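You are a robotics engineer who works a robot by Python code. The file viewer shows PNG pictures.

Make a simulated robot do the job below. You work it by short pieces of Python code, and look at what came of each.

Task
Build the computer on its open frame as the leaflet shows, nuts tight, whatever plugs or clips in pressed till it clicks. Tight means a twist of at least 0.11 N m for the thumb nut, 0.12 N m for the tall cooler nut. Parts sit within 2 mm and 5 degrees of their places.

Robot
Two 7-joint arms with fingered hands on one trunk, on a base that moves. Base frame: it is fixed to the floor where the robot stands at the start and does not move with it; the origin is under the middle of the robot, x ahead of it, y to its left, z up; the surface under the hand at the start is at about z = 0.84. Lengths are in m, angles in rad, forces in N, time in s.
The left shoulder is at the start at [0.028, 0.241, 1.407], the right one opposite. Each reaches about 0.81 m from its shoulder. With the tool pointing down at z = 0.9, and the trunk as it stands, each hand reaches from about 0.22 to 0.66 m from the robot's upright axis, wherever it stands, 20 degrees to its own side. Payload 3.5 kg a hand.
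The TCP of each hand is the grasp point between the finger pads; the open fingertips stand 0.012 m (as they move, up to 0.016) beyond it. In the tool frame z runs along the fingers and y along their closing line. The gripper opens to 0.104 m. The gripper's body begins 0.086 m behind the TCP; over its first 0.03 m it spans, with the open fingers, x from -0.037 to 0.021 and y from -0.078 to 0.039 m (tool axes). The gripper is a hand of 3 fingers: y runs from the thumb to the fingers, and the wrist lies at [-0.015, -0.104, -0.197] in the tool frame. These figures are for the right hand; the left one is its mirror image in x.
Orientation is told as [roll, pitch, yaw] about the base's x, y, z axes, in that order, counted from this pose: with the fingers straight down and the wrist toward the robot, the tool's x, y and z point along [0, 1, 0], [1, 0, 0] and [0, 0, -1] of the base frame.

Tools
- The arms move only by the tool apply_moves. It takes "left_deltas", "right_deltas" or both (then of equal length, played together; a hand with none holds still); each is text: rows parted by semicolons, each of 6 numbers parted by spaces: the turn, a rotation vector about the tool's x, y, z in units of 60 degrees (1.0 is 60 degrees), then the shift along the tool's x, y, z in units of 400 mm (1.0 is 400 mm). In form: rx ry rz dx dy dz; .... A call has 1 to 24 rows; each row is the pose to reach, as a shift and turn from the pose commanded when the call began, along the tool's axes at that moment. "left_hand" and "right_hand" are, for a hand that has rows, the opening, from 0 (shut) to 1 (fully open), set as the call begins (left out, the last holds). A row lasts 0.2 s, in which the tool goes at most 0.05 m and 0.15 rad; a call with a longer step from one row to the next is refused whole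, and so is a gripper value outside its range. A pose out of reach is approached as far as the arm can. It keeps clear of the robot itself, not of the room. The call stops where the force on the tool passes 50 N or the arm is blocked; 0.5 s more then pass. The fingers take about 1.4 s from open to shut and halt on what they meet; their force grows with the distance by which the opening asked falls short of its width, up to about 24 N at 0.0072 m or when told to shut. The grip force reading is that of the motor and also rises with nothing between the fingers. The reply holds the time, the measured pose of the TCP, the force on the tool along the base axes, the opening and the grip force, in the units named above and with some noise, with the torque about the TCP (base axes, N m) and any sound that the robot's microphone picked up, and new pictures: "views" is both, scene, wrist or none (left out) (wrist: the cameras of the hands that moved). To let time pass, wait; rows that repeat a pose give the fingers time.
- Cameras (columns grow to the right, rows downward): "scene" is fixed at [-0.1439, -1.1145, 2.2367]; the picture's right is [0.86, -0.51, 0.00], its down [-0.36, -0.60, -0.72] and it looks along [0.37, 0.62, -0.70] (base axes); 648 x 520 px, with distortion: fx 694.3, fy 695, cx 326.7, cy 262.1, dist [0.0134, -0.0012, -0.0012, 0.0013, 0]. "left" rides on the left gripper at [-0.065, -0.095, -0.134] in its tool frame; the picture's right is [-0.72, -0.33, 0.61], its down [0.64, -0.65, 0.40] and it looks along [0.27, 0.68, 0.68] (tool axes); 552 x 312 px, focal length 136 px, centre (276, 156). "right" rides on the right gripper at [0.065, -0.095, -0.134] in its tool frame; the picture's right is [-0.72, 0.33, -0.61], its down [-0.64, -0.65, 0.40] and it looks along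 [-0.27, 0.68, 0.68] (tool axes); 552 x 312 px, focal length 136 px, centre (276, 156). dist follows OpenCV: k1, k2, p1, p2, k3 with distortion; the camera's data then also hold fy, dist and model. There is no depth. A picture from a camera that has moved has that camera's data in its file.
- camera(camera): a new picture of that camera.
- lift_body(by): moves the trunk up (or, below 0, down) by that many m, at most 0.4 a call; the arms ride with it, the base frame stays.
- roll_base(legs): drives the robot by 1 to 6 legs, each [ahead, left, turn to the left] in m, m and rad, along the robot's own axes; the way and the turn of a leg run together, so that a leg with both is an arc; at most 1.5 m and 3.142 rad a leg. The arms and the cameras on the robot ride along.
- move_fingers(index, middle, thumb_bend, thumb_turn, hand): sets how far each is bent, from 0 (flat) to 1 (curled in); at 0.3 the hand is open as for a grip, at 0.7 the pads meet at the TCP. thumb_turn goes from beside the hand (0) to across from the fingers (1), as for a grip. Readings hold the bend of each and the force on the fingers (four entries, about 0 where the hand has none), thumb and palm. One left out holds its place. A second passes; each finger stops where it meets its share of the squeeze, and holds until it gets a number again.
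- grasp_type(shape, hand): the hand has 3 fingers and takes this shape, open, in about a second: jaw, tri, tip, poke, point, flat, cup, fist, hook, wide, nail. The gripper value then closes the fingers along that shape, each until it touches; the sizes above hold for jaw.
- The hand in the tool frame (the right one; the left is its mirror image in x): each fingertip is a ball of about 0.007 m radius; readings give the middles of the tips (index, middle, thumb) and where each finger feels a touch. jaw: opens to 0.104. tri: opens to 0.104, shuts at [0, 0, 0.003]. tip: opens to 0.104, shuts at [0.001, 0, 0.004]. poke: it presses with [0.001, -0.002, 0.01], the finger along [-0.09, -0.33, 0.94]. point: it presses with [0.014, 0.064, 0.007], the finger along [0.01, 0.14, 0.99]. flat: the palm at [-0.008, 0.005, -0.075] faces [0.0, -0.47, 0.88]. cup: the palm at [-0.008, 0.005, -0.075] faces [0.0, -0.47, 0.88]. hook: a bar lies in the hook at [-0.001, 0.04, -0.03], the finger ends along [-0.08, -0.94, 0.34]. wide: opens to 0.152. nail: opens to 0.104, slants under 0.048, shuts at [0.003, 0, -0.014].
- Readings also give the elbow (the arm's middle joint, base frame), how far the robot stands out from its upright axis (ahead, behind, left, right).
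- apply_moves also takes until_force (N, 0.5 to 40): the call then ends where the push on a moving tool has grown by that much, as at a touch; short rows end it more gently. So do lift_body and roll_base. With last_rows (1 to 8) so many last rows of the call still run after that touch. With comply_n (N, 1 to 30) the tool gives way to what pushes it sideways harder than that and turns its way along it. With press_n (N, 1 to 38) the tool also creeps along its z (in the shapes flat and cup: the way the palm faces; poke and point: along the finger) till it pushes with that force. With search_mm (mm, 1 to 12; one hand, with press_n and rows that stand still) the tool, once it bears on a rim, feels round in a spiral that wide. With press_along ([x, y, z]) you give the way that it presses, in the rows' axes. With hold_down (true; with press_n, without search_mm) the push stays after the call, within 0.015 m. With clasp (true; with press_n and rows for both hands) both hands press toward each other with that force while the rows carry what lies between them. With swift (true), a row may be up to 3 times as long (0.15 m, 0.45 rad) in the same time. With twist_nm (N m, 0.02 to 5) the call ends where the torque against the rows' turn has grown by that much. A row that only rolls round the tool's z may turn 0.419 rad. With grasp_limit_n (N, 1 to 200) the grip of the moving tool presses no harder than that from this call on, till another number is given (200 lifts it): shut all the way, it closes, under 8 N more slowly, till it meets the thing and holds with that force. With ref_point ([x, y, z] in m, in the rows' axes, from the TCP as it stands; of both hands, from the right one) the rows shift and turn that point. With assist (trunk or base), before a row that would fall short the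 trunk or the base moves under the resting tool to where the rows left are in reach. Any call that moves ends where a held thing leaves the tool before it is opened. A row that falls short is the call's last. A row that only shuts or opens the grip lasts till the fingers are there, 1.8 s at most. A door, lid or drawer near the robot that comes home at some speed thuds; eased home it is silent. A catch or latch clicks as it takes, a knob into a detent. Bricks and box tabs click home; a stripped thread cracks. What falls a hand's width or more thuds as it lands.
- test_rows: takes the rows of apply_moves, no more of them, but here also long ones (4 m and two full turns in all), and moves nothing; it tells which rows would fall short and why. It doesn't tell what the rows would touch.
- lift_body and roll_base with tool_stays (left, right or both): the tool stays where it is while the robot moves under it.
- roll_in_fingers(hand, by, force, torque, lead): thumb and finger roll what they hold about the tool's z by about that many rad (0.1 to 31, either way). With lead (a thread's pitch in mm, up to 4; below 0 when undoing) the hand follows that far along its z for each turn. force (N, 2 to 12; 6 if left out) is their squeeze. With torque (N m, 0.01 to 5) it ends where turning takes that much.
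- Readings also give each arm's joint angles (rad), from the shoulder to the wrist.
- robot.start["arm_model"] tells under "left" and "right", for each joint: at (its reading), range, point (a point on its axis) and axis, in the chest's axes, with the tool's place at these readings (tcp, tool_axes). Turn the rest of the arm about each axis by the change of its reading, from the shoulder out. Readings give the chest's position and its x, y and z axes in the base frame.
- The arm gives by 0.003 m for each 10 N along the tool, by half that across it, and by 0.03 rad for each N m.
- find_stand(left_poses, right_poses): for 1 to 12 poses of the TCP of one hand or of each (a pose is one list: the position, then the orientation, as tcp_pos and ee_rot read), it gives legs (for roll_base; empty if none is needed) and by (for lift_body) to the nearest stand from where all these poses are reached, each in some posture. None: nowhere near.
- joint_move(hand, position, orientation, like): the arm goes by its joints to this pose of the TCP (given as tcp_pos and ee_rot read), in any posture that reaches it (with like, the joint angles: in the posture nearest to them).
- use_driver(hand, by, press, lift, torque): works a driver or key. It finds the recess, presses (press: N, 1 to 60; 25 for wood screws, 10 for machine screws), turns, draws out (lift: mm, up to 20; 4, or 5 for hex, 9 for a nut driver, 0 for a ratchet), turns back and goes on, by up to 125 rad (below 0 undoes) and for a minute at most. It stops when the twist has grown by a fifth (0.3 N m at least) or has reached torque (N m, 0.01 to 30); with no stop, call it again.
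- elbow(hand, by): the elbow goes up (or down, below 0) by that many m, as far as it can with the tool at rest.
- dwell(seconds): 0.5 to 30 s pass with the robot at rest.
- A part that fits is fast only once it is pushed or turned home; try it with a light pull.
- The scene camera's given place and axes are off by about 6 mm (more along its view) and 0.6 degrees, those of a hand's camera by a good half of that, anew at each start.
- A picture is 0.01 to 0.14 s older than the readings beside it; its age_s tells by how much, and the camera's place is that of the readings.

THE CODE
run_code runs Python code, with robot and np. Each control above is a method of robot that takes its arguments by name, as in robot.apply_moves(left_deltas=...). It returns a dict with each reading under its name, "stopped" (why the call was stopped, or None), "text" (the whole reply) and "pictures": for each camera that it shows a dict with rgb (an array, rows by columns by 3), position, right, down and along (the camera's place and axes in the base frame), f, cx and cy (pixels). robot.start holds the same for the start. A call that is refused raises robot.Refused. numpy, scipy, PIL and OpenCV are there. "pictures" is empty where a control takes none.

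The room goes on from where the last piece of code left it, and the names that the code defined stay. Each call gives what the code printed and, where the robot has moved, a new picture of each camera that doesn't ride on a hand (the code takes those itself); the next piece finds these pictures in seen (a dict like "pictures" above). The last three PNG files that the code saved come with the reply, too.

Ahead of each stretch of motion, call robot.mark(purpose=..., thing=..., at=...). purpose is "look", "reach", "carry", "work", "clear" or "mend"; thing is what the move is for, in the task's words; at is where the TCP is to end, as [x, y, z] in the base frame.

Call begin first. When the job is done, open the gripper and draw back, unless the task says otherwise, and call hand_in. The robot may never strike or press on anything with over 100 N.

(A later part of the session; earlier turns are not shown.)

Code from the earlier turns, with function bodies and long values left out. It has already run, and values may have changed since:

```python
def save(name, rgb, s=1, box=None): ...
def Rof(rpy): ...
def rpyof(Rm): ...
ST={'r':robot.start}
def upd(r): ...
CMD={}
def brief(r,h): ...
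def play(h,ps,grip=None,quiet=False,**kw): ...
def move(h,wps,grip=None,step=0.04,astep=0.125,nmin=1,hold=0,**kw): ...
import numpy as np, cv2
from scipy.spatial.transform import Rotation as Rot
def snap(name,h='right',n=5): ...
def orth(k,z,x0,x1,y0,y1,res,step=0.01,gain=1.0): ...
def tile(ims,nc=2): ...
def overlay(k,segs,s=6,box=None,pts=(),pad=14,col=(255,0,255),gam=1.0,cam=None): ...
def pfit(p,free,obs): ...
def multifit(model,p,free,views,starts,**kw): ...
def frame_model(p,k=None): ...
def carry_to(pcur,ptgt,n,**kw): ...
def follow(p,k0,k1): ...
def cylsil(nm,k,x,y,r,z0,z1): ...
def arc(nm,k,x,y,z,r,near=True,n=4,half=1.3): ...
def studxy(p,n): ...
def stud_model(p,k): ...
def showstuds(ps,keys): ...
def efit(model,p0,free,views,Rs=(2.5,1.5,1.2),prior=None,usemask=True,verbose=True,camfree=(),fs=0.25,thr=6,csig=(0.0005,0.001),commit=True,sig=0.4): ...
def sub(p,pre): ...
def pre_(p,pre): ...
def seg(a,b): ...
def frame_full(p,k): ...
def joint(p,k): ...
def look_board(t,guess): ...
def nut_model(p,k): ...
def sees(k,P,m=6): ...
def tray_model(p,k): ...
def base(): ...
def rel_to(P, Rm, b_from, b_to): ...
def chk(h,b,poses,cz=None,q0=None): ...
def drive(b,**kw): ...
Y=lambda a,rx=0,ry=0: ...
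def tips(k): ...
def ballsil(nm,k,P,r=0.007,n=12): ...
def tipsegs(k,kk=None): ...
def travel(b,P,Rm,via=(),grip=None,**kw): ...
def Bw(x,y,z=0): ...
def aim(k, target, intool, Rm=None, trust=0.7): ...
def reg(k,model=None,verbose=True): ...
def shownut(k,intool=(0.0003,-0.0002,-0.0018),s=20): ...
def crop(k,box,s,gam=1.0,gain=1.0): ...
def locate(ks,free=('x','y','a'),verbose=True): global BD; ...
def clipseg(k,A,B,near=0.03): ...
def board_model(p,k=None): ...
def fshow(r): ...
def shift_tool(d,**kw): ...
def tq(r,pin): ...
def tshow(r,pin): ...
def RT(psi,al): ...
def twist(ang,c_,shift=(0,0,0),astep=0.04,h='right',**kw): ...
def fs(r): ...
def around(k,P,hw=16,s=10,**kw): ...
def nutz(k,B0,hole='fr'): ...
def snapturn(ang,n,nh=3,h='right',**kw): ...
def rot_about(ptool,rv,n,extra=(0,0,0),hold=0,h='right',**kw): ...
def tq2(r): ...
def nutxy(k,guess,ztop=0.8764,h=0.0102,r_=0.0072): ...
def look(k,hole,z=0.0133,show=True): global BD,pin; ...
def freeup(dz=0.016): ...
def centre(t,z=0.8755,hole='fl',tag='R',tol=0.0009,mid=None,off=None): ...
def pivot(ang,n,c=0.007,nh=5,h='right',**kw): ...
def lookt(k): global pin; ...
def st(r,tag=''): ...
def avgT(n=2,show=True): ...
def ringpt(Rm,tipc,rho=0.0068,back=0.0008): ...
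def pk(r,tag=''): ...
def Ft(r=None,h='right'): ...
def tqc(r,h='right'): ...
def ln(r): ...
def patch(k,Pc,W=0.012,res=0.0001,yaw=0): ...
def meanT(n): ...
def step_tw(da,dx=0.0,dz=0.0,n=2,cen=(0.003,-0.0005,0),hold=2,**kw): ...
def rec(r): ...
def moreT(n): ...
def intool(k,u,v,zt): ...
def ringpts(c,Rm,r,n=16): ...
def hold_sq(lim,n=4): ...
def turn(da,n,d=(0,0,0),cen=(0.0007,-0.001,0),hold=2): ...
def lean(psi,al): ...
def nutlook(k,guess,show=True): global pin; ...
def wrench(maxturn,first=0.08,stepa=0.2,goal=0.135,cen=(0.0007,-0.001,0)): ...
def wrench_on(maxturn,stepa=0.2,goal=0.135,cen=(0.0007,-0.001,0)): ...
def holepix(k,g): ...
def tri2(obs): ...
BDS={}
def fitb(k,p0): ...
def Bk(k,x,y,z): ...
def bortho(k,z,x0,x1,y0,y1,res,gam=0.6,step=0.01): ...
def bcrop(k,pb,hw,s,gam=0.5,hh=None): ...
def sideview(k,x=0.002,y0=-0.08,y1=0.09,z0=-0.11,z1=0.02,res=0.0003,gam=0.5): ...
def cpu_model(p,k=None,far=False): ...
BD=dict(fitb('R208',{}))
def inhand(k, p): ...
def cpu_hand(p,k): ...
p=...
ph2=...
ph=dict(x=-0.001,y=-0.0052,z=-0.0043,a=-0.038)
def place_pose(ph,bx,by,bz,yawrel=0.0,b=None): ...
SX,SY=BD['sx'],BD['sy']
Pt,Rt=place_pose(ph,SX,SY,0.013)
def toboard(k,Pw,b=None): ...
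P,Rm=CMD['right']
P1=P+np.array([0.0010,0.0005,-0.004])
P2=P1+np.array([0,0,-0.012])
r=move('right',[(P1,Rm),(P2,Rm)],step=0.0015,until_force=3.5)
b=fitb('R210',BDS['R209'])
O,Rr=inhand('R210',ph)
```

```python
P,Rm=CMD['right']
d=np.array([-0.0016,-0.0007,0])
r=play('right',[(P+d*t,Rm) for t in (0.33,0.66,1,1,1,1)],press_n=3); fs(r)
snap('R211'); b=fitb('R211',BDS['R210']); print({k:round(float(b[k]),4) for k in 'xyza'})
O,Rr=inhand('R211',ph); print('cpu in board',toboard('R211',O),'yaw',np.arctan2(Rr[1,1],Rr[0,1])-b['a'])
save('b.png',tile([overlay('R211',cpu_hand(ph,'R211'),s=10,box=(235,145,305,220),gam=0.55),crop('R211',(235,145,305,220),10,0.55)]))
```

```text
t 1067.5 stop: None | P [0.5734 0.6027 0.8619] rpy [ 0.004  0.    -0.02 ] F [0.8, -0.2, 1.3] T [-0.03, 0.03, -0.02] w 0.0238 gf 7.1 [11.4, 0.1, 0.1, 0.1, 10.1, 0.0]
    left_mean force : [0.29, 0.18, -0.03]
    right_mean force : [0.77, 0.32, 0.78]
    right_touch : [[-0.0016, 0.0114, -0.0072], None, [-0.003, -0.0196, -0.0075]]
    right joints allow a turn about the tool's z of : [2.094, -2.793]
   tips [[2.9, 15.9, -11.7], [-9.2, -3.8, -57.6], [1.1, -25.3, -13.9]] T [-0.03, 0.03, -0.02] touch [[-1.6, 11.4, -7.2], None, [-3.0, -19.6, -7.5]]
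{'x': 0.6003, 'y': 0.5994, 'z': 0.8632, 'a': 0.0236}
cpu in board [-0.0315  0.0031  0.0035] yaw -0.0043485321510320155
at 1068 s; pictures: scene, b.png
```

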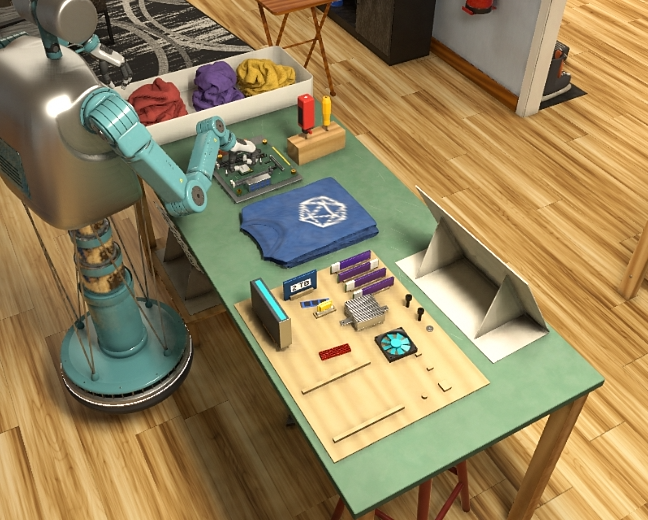

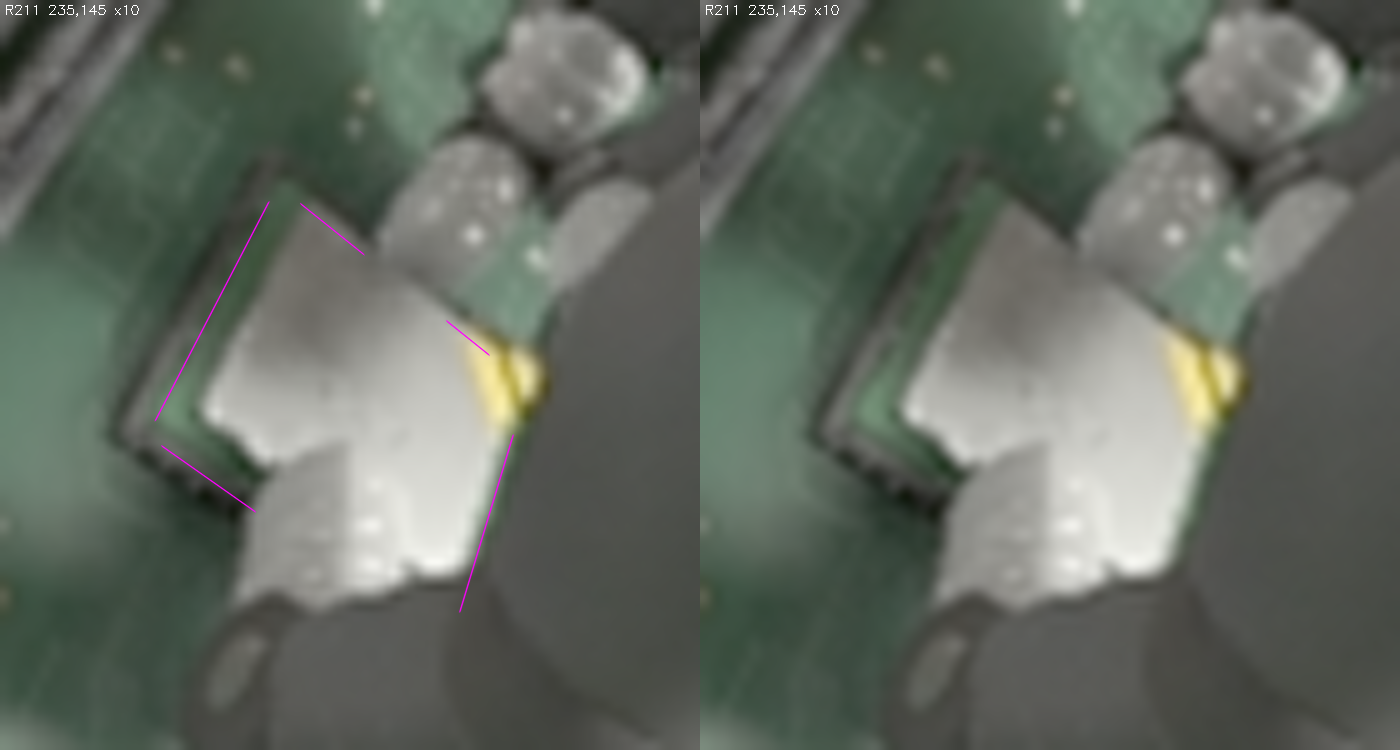

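```python
robot.mark(purpose='work',thing='processor',at=ST['r']['right_tcp_pos'])
r=play('right',[CMD['right']]*6,press_n=12); fs(r)
print(r['text'][-400:])
```

```text
t 1068.9 stop: None | P [0.573  0.6039 0.8601] rpy [ 0.007 -0.003 -0.019] F [-3.2, -2.8, 11.8] T [0.02, 0.03, 0.04] w 0.025 gf 6.8 [15.2, 0.0, 0.0, 0.1, 17.2, 0.0]
    left_mean force : [0.03, -0.01, -0.18]
    right_mean force : [-2.03, -1.22, 9.59]
    right_touch : [[-0.0001, 0.0115, -0.0074], None, [-0.0022, -0.0202, -0.0065]]
    right joints allow a turn about the tool's z of : [2.094, -2.618]
   tips [[3.1, 17.5, -12.8], [-9.2, -3.8, -57.6], [1.6, -25.9, -14.0]] T [0.02, 0.03, 0.04] touch [[-0.1, 11.5, -7.4], None, [-2.2, -20.2, -6.5]]
614, 1.744, -0.072, -1.422, 0.913]
right_elbow: [0.2912, 0.3786, 1.0124]
right joints allow a turn about the tool's z of: [2.094, -2.618]
trunk travel left (down, up): [-0.378, 0.376]
robot x, y, heading: [0.0597, 0.636, 0.259]
stands out: [0.551, 0.24, 0.529, 0.383]
chest position: [0.0809, 0.6455, 1.2832]
chest axes: [[0.9643, 0.2546, -0.0725], [-0.2552, 0.9669, -0.0001], [0.07, 0.0186, 0.9974]]
at 1069 s; pictures: scene
```

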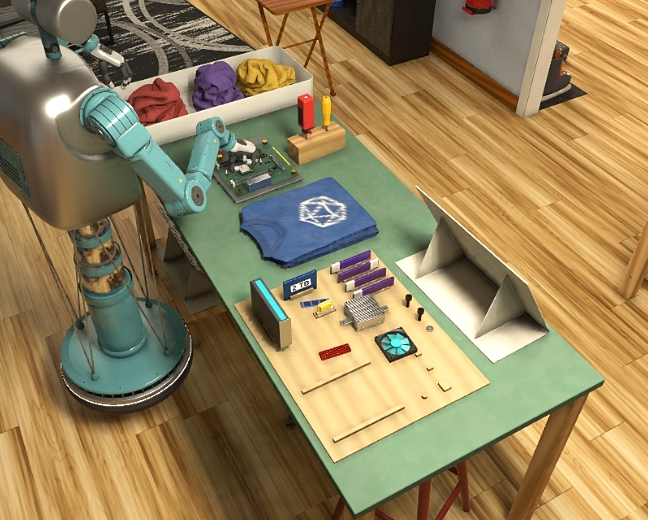

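```python
robot.mark(purpose='clear',thing='processor',at=[0.575,0.59,0.93])
P,Rm=CMD['right']
r=move('right',[(P+np.array([0,0,0.006]),Rm)],step=0.003,hold=1); fs(r)
```

```text
t 1069.7 stop: None | P [0.5742 0.6042 0.8612] rpy [ 0.007  0.002 -0.02 ] F [-0.5, -1.2, 0.7] T [0.0, -0.02, 0.02] w 0.0242 gf 6.9 [11.0, 0.0, 0.1, 0.0, 10.2, 0.1]
    right_touch : [[0.0004, 0.0114, -0.0084], None, [-0.0032, -0.0203, -0.0068]]
    right joints allow a turn about the tool's z of : [2.094, -2.793]
   tips [[3.9, 16.1, -12.4], [-9.2, -3.8, -57.6], [0.5, -24.6, -14.6]] T [0.0, -0.02, 0.02] touch [[0.4, 11.4, -8.4], None, [-3.2, -20.3, -6.8]]
at 1070 s; pictures: scene
```

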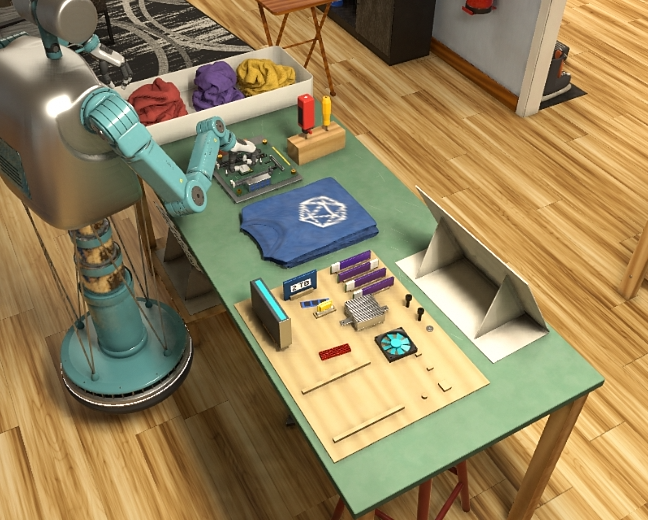

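```python
P,Rm=CMD['right']
r=play('right',[(P+np.array([0,0,0.001]),Rm)]*3,grip=0.39); fs(r)
if max(r['right_finger forces'])<3:
    r=move('right',[(P+np.array([0,0,0.012]),Rm),(P+np.array([0.0,-0.025,0.045]),Rm)],step=0.012); fs(r)
    snap('R212'); b=fitb('R212',BDS['R209']); print({k:round(float(b[k]),4) for k in 'xyza'})
    save('a.png',bortho('R212',0.0052,-0.062,0.002,-0.028,0.036,0.00008,gam=0.7))
```

```text
t 1070.8 stop: None | P [0.5739 0.6037 0.8628] rpy [ 0.007  0.002 -0.02 ] F [-0.4, -0.7, -0.1] T [-0.02, 0.04, 0.02] w 0.0419 gf 0.0 [0.1, 0.1, 0.0, 0.1, 0.0, 0.0]
    left_mean force : [-0.06, 0.08, -0.08]
    right_mean force : [0.32, -0.23, -0.15]
    right joints allow a turn about the tool's z of : [2.094, -2.793]
   tips [[1.5, 27.0, -13.0], [-9.1, -2.5, -52.4], [1.0, -31.2, -15.2]] T [-0.02, 0.04, 0.02] touch []
t 1072.3 stop: None | P [0.5739 0.579  0.9055] rpy [ 0.007  0.002 -0.02 ] F [-0.1, 0.9, 0.4] T [0.0, 0.0, -0.04] w 0.0417 gf 0.0 [0.1, 0.0, 0.1, 0.0, 0.1, 0.0]
    right joints allow a turn about the tool's z of : [1.222, -3.84]
   tips [[1.0, 28.0, -13.6], [-8.9, -2.7, -47.4], [1.0, -28.2, -15.0]] T [0.0, 0.0, -0.04] touch []
{'x': 0.5995, 'y': 0.5997, 'z': 0.8632, 'a': 0.0161}
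at 1072 s; pictures: scene, a.png
```

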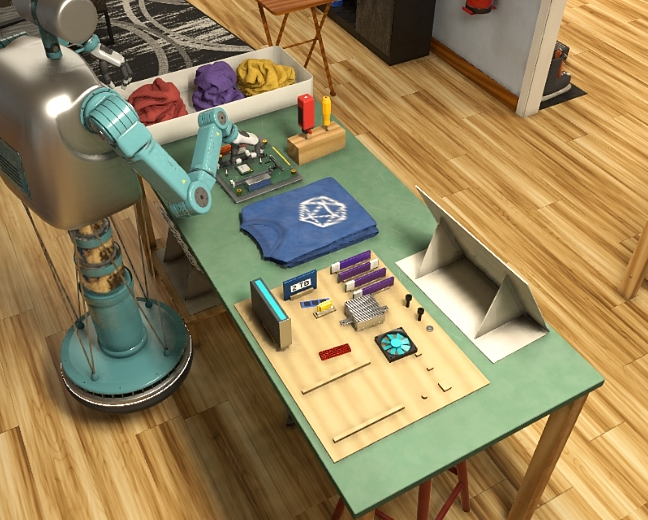

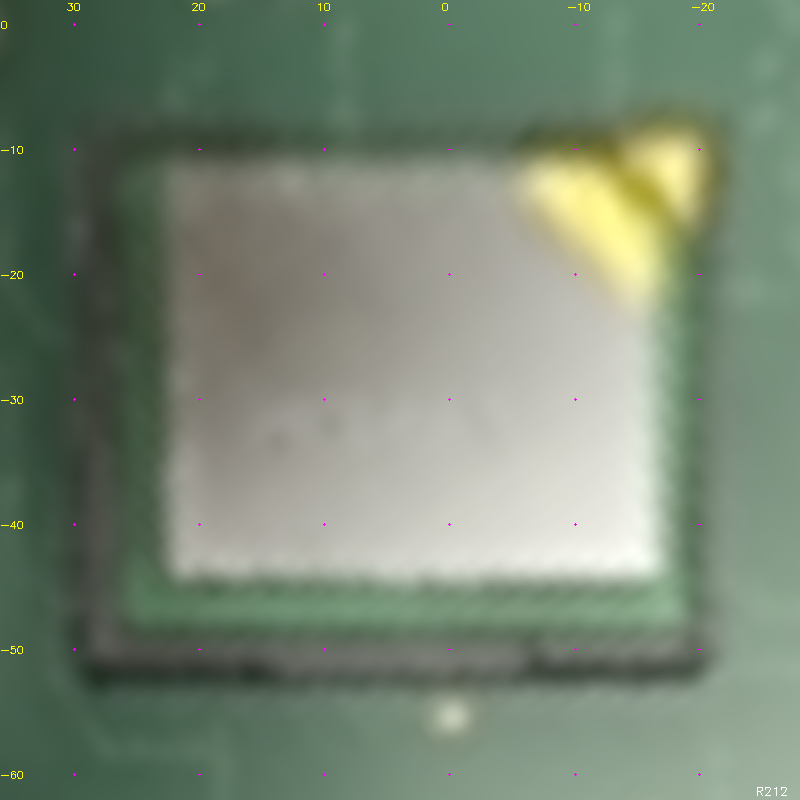

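```python
BD=dict(BDS['R212'])
bT=np.array([0.04,0.28,0.1])
robot.mark(purpose='reach',thing='M.2 stick',at=[0.485,-0.010,0.86])
P,Rm=CMD['right']
# arm goes to a carrying pose, then the base drives
Pm,Rmm=rel_to(np.array([0.50,0.09,0.955]),Y(-0.2),base(),bT)
print(Pm,rpyof(Rmm))
r=move('right',[(P+np.array([0,-0.02,0.04]),Rm),(Pm,Rmm)],grip=0.55,step=0.04); fs(r)
r=drive(bT); fs(r)
r=move('right',[(np.array([0.487,-0.005,0.945]),lean(-0.3,-0.1)),(np.array([0.485,-0.012,0.895]),lean(-0.33,-0.15))],step=0.03); fs(r)
snap('R213')
save('a.png',orth('R213',0.8478,0.43,0.54,-0.065,0.045,0.000125,0.01))
save('b.png',crop('R213',(180,100,380,260),6))
```

```text
[0.544  0.5212 0.955 ] [ 0.     0.    -0.041]
t 1073.4 stop: None | P [0.5436 0.5193 0.9453] rpy [ 0.     0.004 -0.037] F [0.7, -0.2, 0.1] T [-0.03, 0.04, 0.03] w 0.0571 gf 0.2 [0.0, 0.0, 0.0, 0.1, 0.1, 0.0]
    right joints allow a turn about the tool's z of : [0.873, -4.189]
   tips [[-0.3, 36.1, -7.3], [-8.9, -2.7, -47.4], [0.3, -36.4, -8.5]] T [-0.03, 0.04, 0.03] touch []
base [0.04, 0.2822, 0.091] stop None
    right P [0.4963 0.0822 0.9441] rpy [-0.003  0.003 -0.204] F [-0.3, 0.3, 1.1] T [-0.01, -0.01, 0.04] w 0.0571 gf 0.1 [0.0, 0.0, 0.0, 0.0, 0.0, 0.0]
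   tips [[-0.3, 36.1, -7.3], [-8.9, -2.7, -47.4], [0.3, -36.4, -8.5]] T [-0.01, -0.01, 0.04] touch []
t 1077.5 stop: None | P [ 0.484  -0.0127  0.8944] rpy [ 0.154  0.    -0.327] F [-0.1, -0.3, 0.4] T [-0.01, -0.01, 0.04] w 0.0571 gf 0.1 [0.1, 0.1, 0.0, 0.0, 0.0, 0.0]
    right joints allow a turn about the tool's z of : [1.571, -3.84]
   tips [[-0.3, 36.1, -7.3], [-8.9, -2.7, -47.4], [0.3, -36.4, -8.5]] T [-0.01, -0.01, 0.04] touch []
at 1077 s; pictures: scene, a.png, b.png
```

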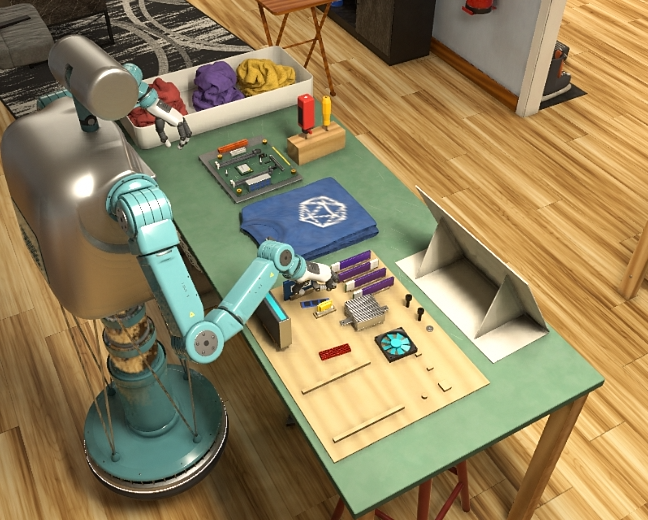

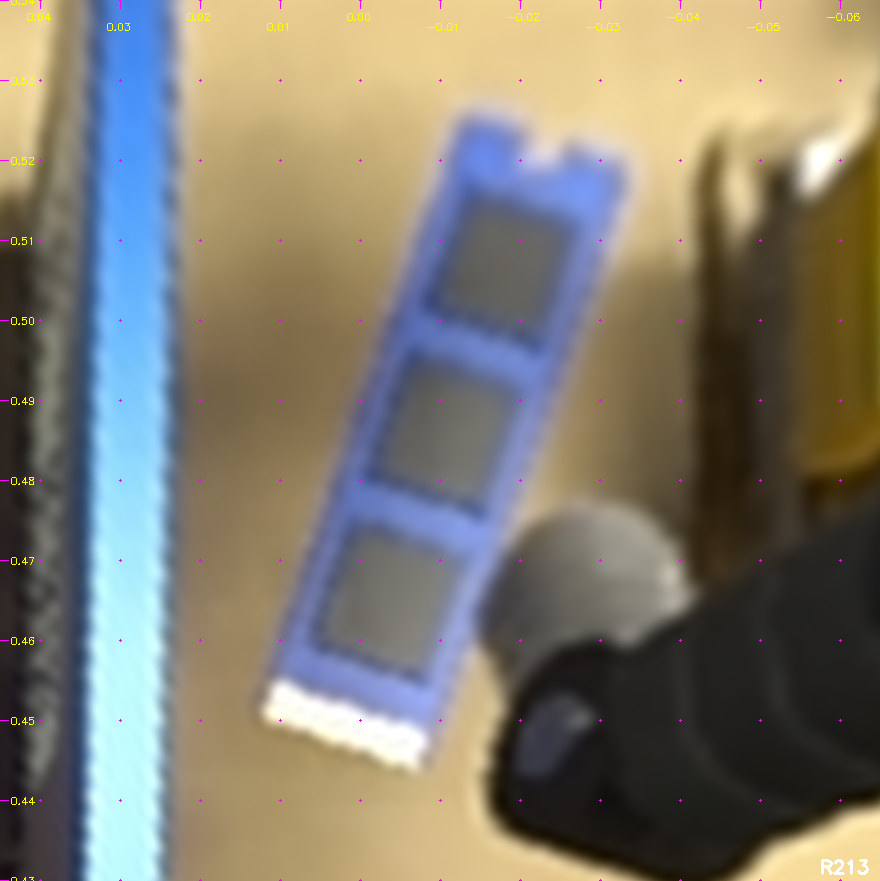

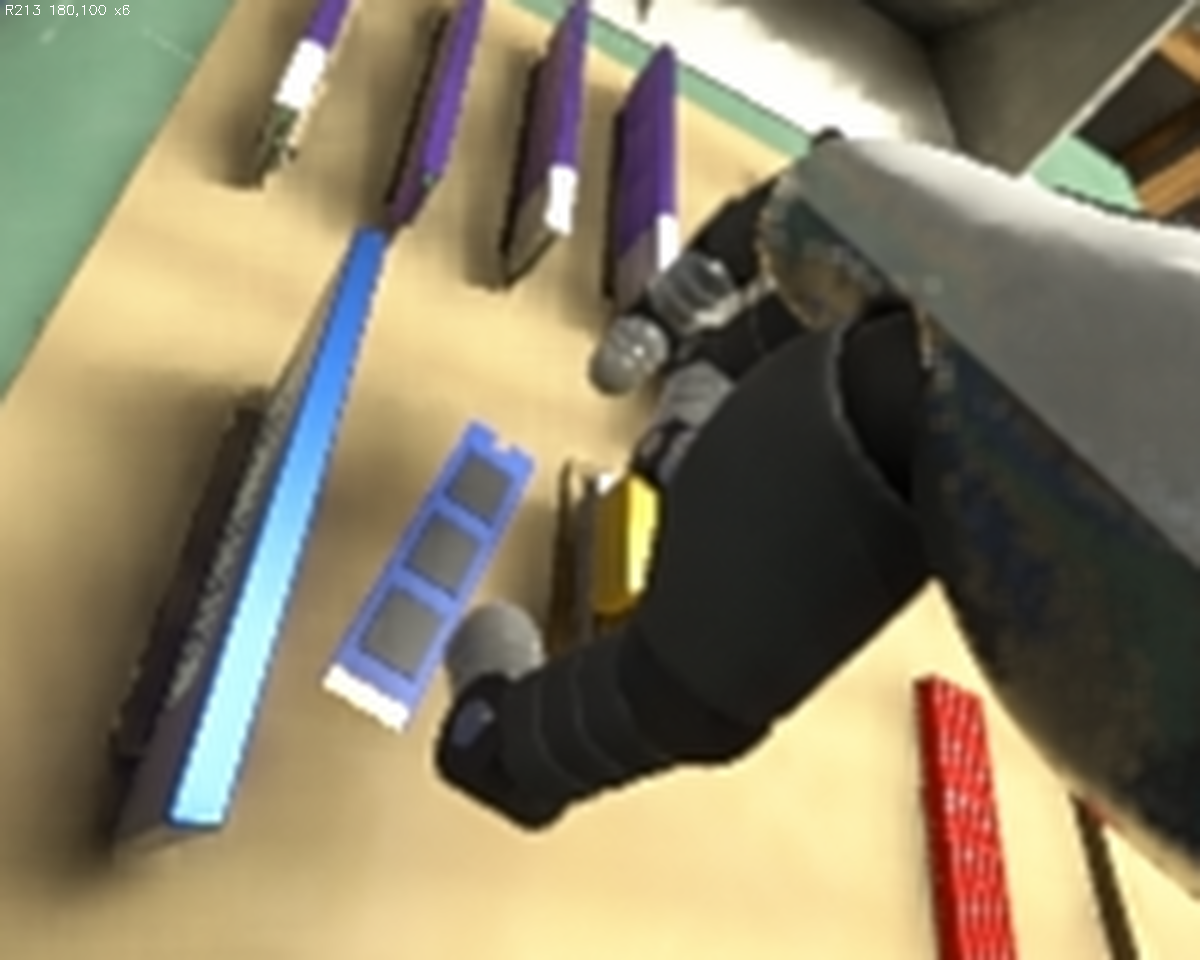

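```python
r=upd(robot.grasp_type(shape='tip',hand='right'))
Rm=lean(-0.335,-0.15)
c0=np.array([0.485,-0.0105,0.0])
def padpose(c,Rm,z): 
    P=np.array([c[0],c[1],0.])-Rm@np.array([0.0005,0,0.0035]); P[2]=z; return P
r=move('right',[(padpose(c0,Rm,0.868),Rm)],grip=0.41,step=0.007,hold=1,grasp_limit_n=5); fs(r)
snap('R214')
def m2_model(p,k=None,zt=0.002):
    c_,s_=np.cos(p['a']),np.sin(p['a']); W=lambda x,y,z:np.array([p['x']+c_*x-s_*y,p['y']+s_*x+c_*y,p['z']+z]); a,b=0.04,0.011
    return {'e0':(W(-a,-b,zt),W(-a,b,zt)),'e1':(W(-a,-b,zt),W(a,-b,zt)),'e2':(W(a,-b,zt),W(a,b,zt)),'e3':(W(-a,b,zt),W(a,b,zt))}
pm=dict(x=0.485,y=-0.0105,z=0.8462,a=-0.335)
tp=lambda r:[np.array(r['right_tcp_pos'])+Rof(r['right_ee_rot'])@np.array(t) for t in r['right_fingertips']]
print(np.round(tp(r),4))
save('a.png',overlay('R214',m2_model(pm),s=10,pad=14,pts=[np.r_[t[:2],0.849] for t in tp(r)[::2]]))
```

```text
t 1079.9 stop: None | P [ 0.4829 -0.0116  0.8684] rpy [ 0.151  0.001 -0.337] F [0.9, 0.0, -0.3] T [0.0, 0.04, 0.01] w 0.0435 gf 0.0 [0.1, 0.0, 0.1, 0.1, 0.0, 0.1]
    right joints allow a turn about the tool's z of : [3.665, -3.84]
   tips [[-0.6, 25.8, 4.1], [-8.2, -2.8, -47.7], [-0.1, -29.6, 3.1]] T [0.0, 0.04, 0.01] touch []
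[[ 0.5073 -0.0201  0.8642]
 [ 0.4752 -0.0251  0.9143]
 [ 0.4551 -0.0015  0.8653]]
at 1080 s; pictures: scene, a.png
```

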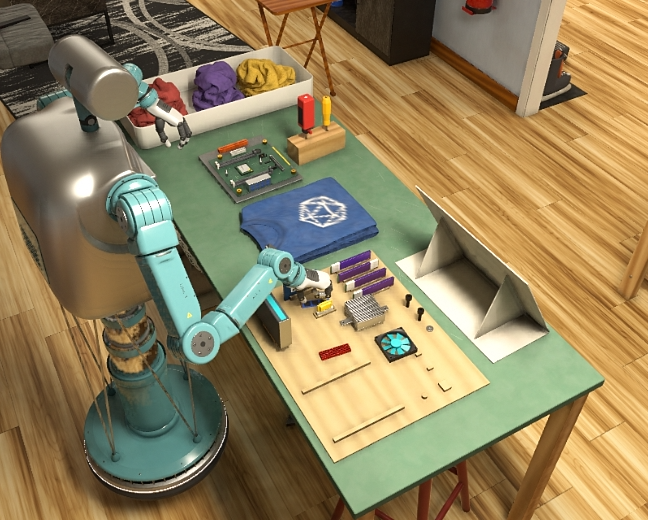

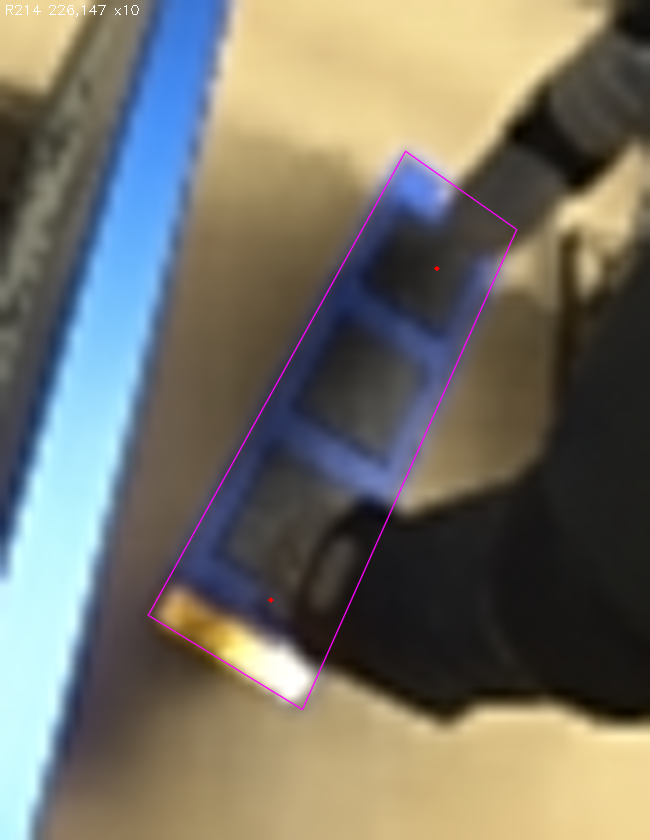

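```python
P,Rm=CMD['right']
P1=P+np.array([0.004,0.0006,-0.004]); P2=P1+np.array([0,0,-0.012])
r=move('right',[(P1,Rm),(P2,Rm)],step=0.003,until_force=5); fs(r)
P,Rm=CMD['right']
r=move('right',[(P+np.array([0,0,-0.003]),Rm)],step=0.003,hold=1); fs(r); print(CMD['right'][0])
snap('R215'); save('a.png',overlay('R215',m2_model(pm),s=10,pad=14))
```

```text
t 1081.5 stop: stopped in row 6 (right hand): the force on the tool changed by as much as was asked; the commanded pose now lies on the row's line, as far along as the tool got | P [ 0.4884 -0.0102  0.8611] rpy [ 0.151  0.002 -0.337] F [0.5, 0.5, 2.3] T [-0.01, 0.04, 0.03] w 0.0423 gf 0.1 [0.0, 0.1, 0.0, 0.1, 1.9, 0.0]
    right_touch : [None, None, [-0.006, -0.0318, 0.0123]]
    right joints allow a turn about the tool's z of : [3.491, -3.84]
    stopped in row 6 (right hand) : the force on the tool changed by as much as was asked; the commanded pose now lies on the row's line, as far along as the tool got
   tips [[0.0, 27.9, 4.1], [-8.9, -4.2, -46.6], [-0.1, -29.6, 3.1]] T [-0.01, 0.04, 0.03] touch [None, None, [-6.0, -31.8, 12.3]]
t 1082.4 stop: None | P [ 0.4881 -0.0106  0.8602] rpy [ 0.153  0.004 -0.335] F [-1.0, -0.4, 5.7] T [0.01, 0.15, 0.0] w 0.044 gf 0.1 [1.5, 0.0, 0.0, 0.0, 4.6, 0.0]
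    right_touch : [[-0.0044, 0.0285, 0.0112], None, [-0.0058, -0.0301, 0.0108]]
    right joints allow a turn about the tool's z of : [3.491, -3.84]
   tips [[0.0, 27.9, 4.1], [-8.9, -4.2, -46.6], [0.1, -29.1, 1.4]] T [0.01, 0.15, 0.0] touch [[-4.4, 28.5, 11.2], None, [-5.8, -30.1, 10.8]]
[ 0.4884 -0.0102  0.8581]
at 1082 s; pictures: scene, a.png
```

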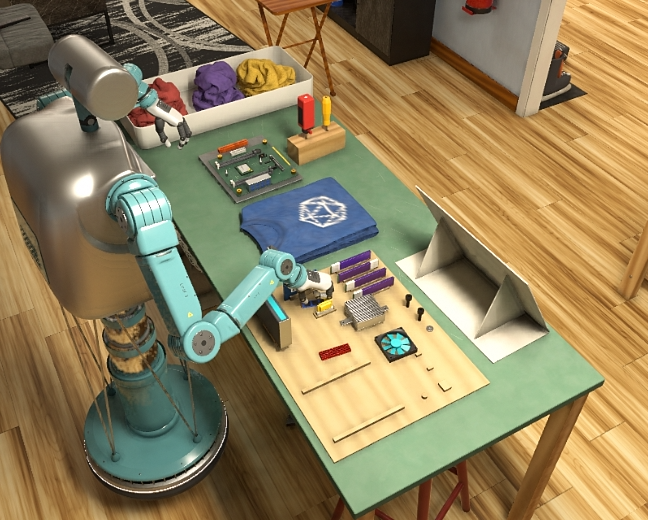

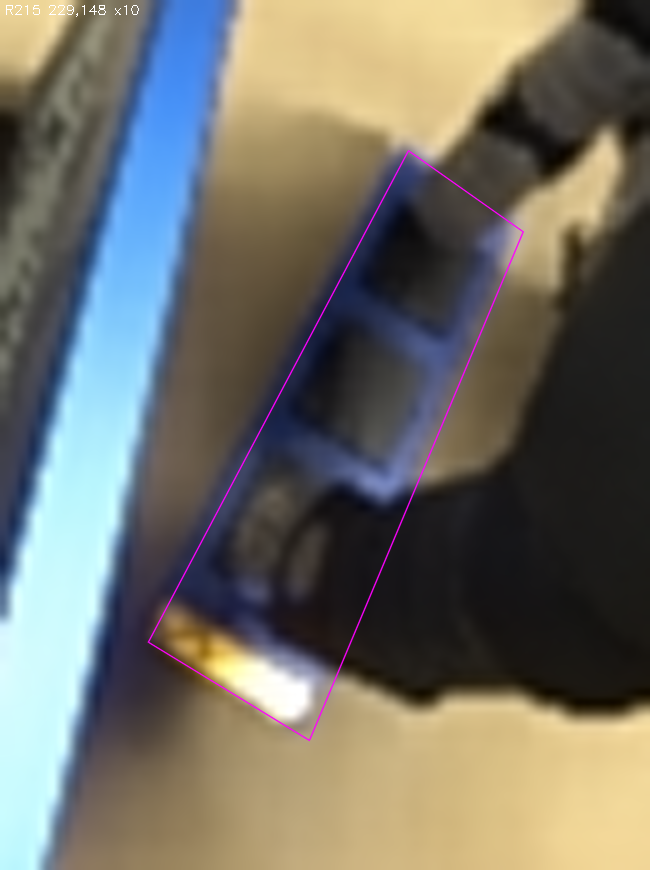

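```python
pm=dict(x=0.4845,y=-0.0095,z=0.8462,a=-0.335)
Rm=lean(-0.335,-0.05)
P0=padpose([pm['x'],pm['y']],Rm,0.864); P0[:2]+=np.array([0.0015,0.0005])
r=move('right',[(P0,Rm)],grip=0.70,nmin=3,hold=1); fs(r)
P2=P0.copy(); P2[2]=0.850
r=move('right',[(P2,Rm)],step=0.002,until_force=3.5); fs(r); print(np.round(tp(r),4))
snap('R216'); save('a.png',overlay('R216',m2_model(pm),s=10,pad=14,pts=[np.r_[t[:2],0.846] for t in tp(r)[::2]]))
```

```text
t 1083.4 stop: None | P [ 0.4857 -0.0102  0.8627] rpy [ 0.051 -0.002 -0.336] F [0.1, 0.2, 0.5] T [-0.01, 0.01, -0.01] w 0.0721 gf 0.1 [0.0, 0.1, 0.0, 0.1, 0.0, 0.0]
    right joints allow a turn about the tool's z of : [3.491, -4.014]
   tips [[0.1, 43.7, 4.1], [-8.9, -4.2, -46.6], [-0.3, -45.4, 2.5]] T [-0.01, 0.01, -0.01] touch []
t 1085.1 stop: stopped in row 6 (right hand): the force on the tool changed by as much as was asked; the commanded pose now lies on the row's line, as far along as the tool got | P [ 0.4853 -0.0093  0.8577] rpy [ 0.051 -0.002 -0.336] F [0.2, 0.3, 1.5] T [-0.02, 0.01, -0.01] w 0.0744 gf 0.2 [0.0, 0.1, 0.0, 0.0, 1.4, 0.0]
    right_touch : [None, None, [-0.0052, -0.0473, 0.0108]]
    right joints allow a turn about the tool's z of : [3.491, -3.84]
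    stopped in row 6 (right hand) : the force on the tool changed by as much as was asked; the commanded pose now lies on the row's line, as far along as the tool got
   tips [[0.7, 42.9, 3.9], [-8.9, -4.2, -46.6], [-0.1, -44.5, 3.7]] T [-0.02, 0.01, -0.01] touch [None, None, [-5.2, -47.3, 10.8]]
[[ 0.5261 -0.0226  0.8539]
 [ 0.4775 -0.0185  0.9038]
 [ 0.4433  0.0055  0.8539]]
at 1085 s; pictures: scene, a.png
```

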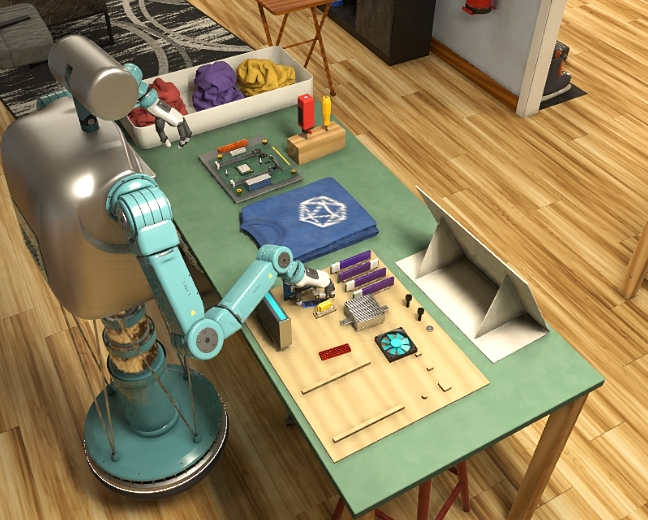

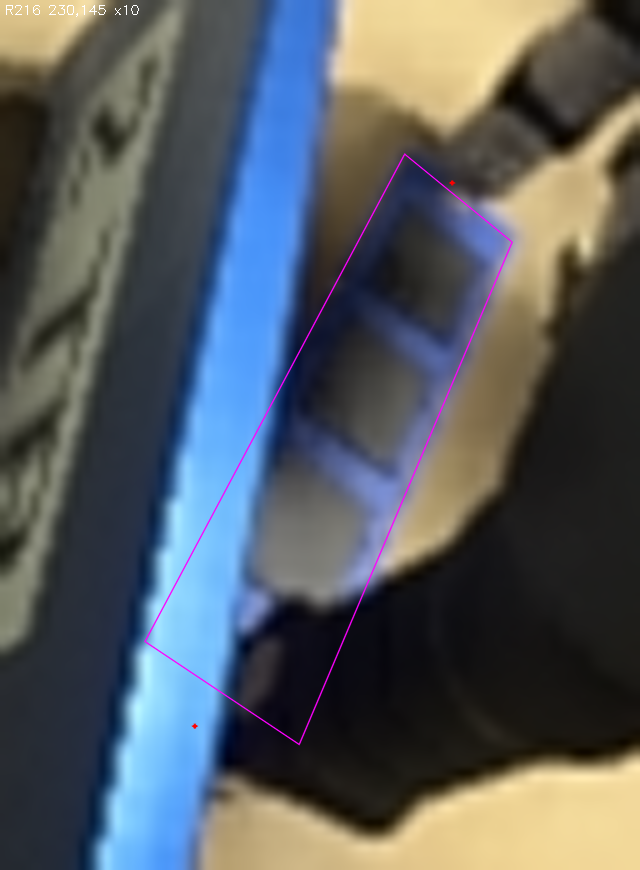

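```python
r=play('right',[CMD['right']]*7,grip=0.5,press_n=2.5,grasp_limit_n=4); fs(r); print(np.round(tp(r),4))
snap('R217'); save('a.png',overlay('R217',m2_model(pm),s=10,pad=14))
```

```text
t 1087.1 stop: None | P [ 0.4848 -0.0098  0.8598] rpy [ 0.051 -0.003 -0.336] F [-0.2, 0.0, 2.4] T [-0.02, -0.09, -0.02] w 0.058 gf 4.2 [3.1, 0.1, 0.0, 0.0, 2.4, 0.1]
    left_mean force : [0.11, -0.15, 0.15]
    right_mean force : [-0.09, -0.01, 3.19]
    right_touch : [[-0.0007, 0.0332, 0.0105], None, [-0.0035, -0.0403, 0.0111]]
    right joints allow a turn about the tool's z of : [3.491, -3.84]
   tips [[-0.1, 31.9, 4.6], [-9.2, -3.8, -55.2], [-0.8, -39.4, 2.9]] T [-0.02, -0.09, -0.02] touch [[-0.7, 33.2, 10.5], None, [-3.5, -40.3, 11.1]]
[[ 0.515  -0.0202  0.8553]
 [ 0.4771 -0.0198  0.9144]
 [ 0.4474  0.0026  0.8567]]
at 1087 s; pictures: scene, a.png
```

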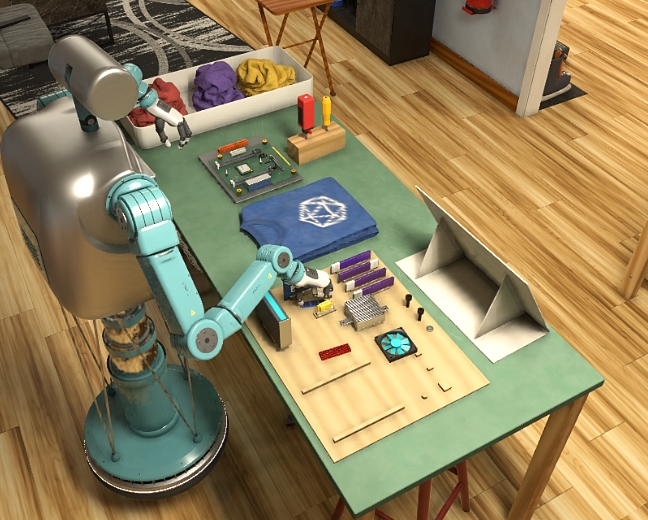

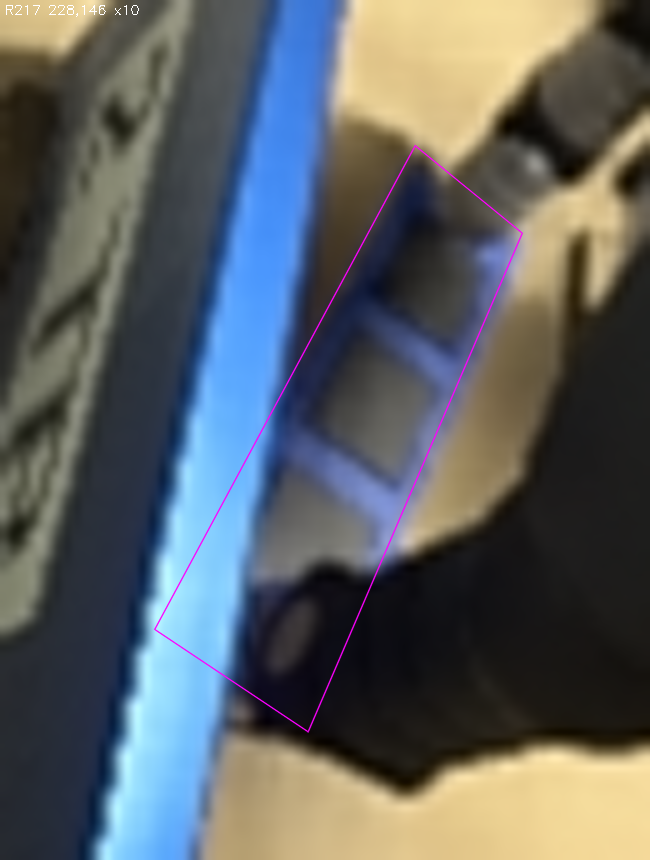

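```python
robot.mark(purpose='work',thing='M.2 stick',at=[0.463,-0.113,0.859])
P,Rm=CMD['right']; print(P); zc=P[2]
def mp(x,y,th):
    R_=lean(th,-0.05); p=np.array([x,y,0])+R_[:,1]*0.0037; p[2]=zc; return (p,R_)
r=move('right',[mp(0.46,-0.012,0.0),mp(0.44,-0.026,0.45)],step=0.006,astep=0.07,until_force=9); fs(r)
snap('R218'); save('a.png',tile([crop(k,(225,140,305,230),8) for k in ['R217','R218']]))
```

```text
[ 0.4853 -0.0093  0.8577]
t 1089.9 stop: None | P [ 0.4419 -0.0253  0.8583] rpy [0.051 0.001 0.454] F [0.2, -0.2, 3.1] T [0.06, -0.13, 0.0] w 0.0573 gf 4.3 [3.9, 0.0, 0.0, 0.0, 2.3, 0.0]
    right_touch : [[-0.0016, 0.0344, 0.0115], None, [-0.0041, -0.0404, 0.0111]]
    right joints allow a turn about the tool's z of : [2.269, -3.316]
   tips [[-0.4, 32.7, 4.1], [-9.2, -3.8, -55.2], [1.2, -37.4, 3.0]] T [0.06, -0.13, 0.0] touch [[-1.6, 34.4, 11.5], None, [-4.1, -40.4, 11.1]]
at 1090 s; pictures: scene, a.png
```

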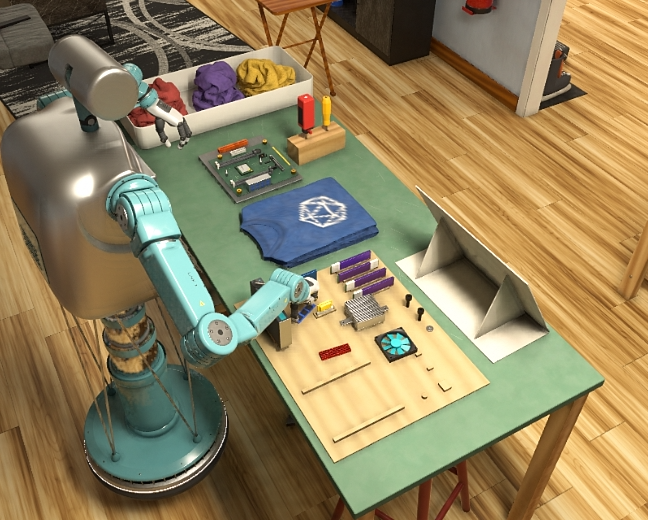

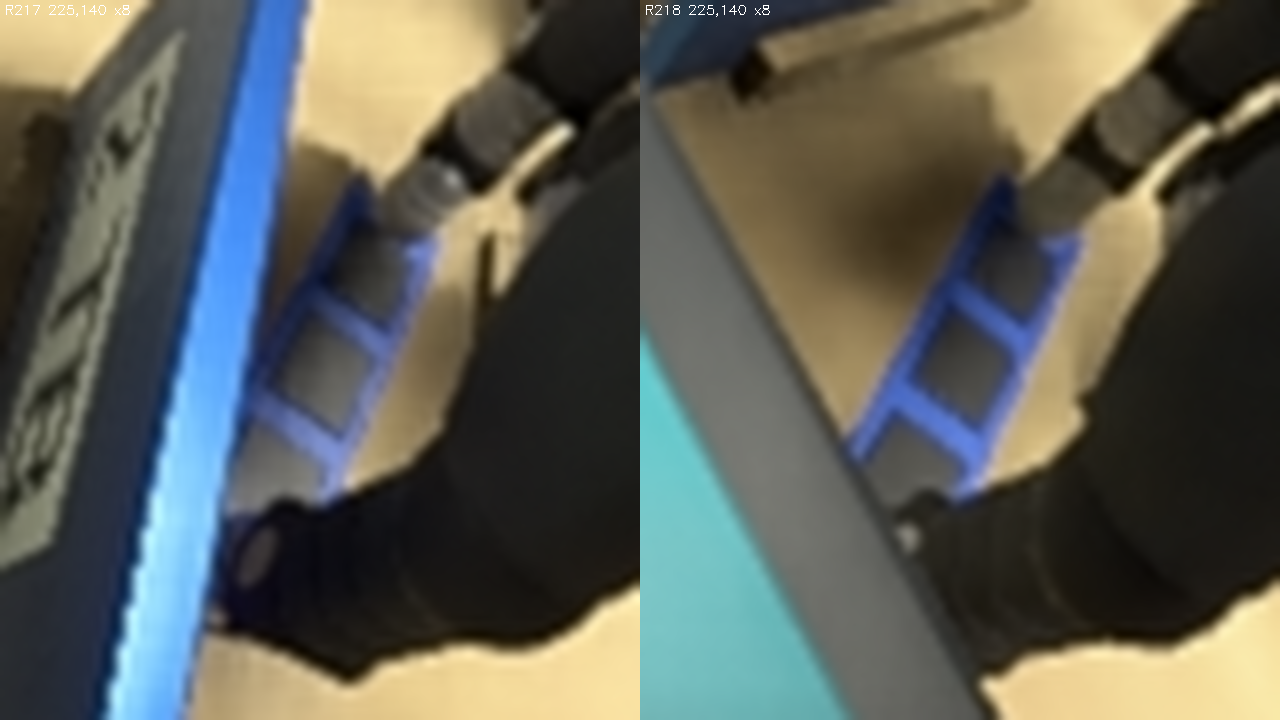

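```python
P,Rm=CMD['right']
r=play('right',[(P,Rm)]*3,grip=0.45,grasp_limit_n=7); fs(r)
r=move('right',[(P+np.array([-0.002,-0.004,0.008]),lean(0.55,-0.03))],step=0.002); fs(r)
snap('R219')
save('a.png',tile([crop(k,(225,140,305,230),8) for k in ['R218','R219']]))
```

```text
t 1090.8 stop: None | P [ 0.4419 -0.0253  0.858 ] rpy [0.051 0.001 0.452] F [0.0, -0.1, 3.0] T [0.02, -0.08, 0.01] w 0.0553 gf 7.4 [6.7, 0.0, 0.0, 0.0, 5.1, 0.0]
    left_mean force : [-0.03, -0.13, -0.25]
    right_mean force : [0.47, -0.04, 2.48]
    right_touch : [[-0.0026, 0.034, 0.0114], None, [-0.0048, -0.0417, 0.0111]]
    right joints allow a turn about the tool's z of : [2.269, -3.316]
   tips [[-0.1, 32.3, 5.2], [-7.6, -3.9, -57.7], [-0.2, -38.6, 2.8]] T [0.02, -0.08, 0.01] touch [[-2.6, 34.0, 11.4], None, [-4.8, -41.7, 11.1]]
t 1092.1 stop: None | P [ 0.4422 -0.0287  0.8658] rpy [ 0.034 -0.001  0.551] F [-0.5, 0.9, 0.0] T [-0.01, 0.01, 0.02] w 0.0553 gf 7.6 [5.1, 0.0, 0.1, 0.0, 4.8, 0.0]
    right_touch : [[-0.0045, 0.0342, 0.0107], None, [-0.0063, -0.0419, 0.0106]]
    right joints allow a turn about the tool's z of : [2.443, -3.142]
   tips [[-0.1, 32.3, 5.2], [-9.2, -2.5, -58.4], [-0.2, -38.6, 2.8]] T [-0.01, 0.01, 0.02] touch [[-4.5, 34.2, 10.7], None, [-6.3, -41.9, 10.6]]
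at 1092 s; pictures: scene, a.png
```

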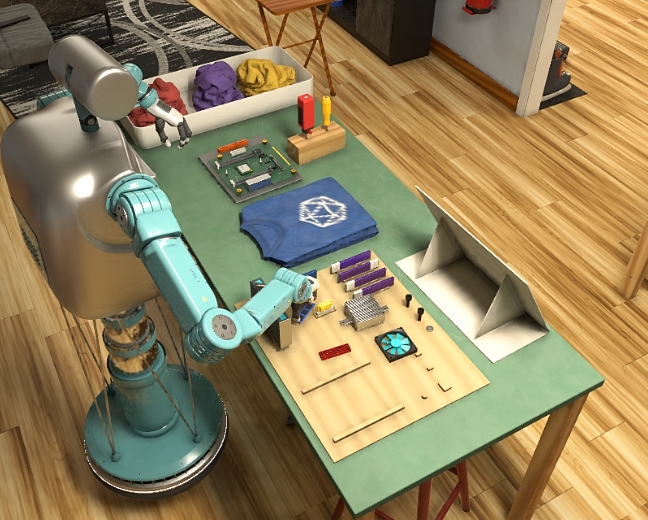

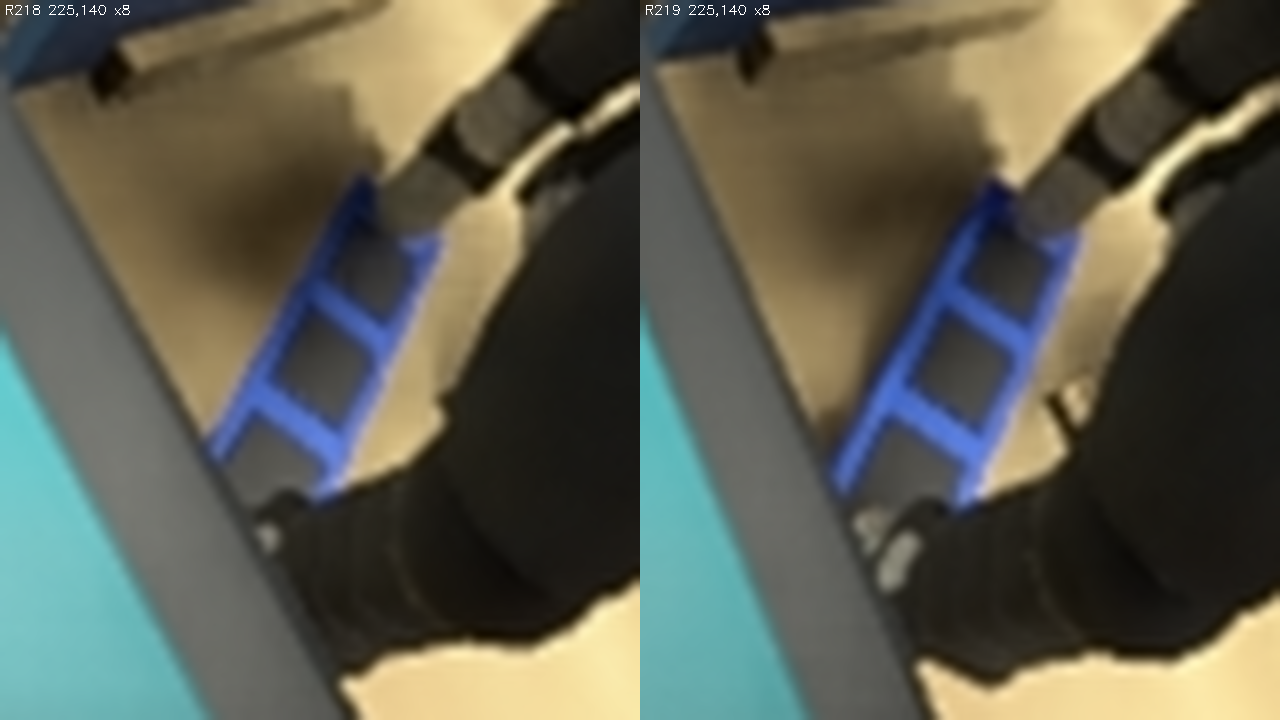

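```python
r=upd(robot.dwell(seconds=3)); brief(r,'right'); fs(r)
snap('R220')
save('a.png',tile([crop(k,(240,150,295,215),12) for k in ['R219','R220']]))
```

```text
t 1095.1 stop: None | P [ 0.4421 -0.0284  0.8657] rpy [ 0.034 -0.001  0.551] F [-0.2, 0.1, -0.6] T [0.01, -0.01, 0.02] w 0.0553 gf 7.2 [4.9, 0.0, 0.0, 0.0, 4.8, 0.1]
    left_mean force : [0.1, 0.23, 0.04]
    right_mean force : [0.05, -0.01, -0.19]
    right_touch : [[-0.0049, 0.034, 0.0105], None, [-0.0062, -0.0424, 0.0106]]
   tips [[-0.1, 32.3, 5.2], [-9.2, -2.5, -58.4], [-0.2, -38.6, 2.8]] T [0.01, -0.01, 0.02] touch [[-4.9, 34.0, 10.5], None, [-6.2, -42.4, 10.6]]
at 1095 s; pictures: scene, a.png
```

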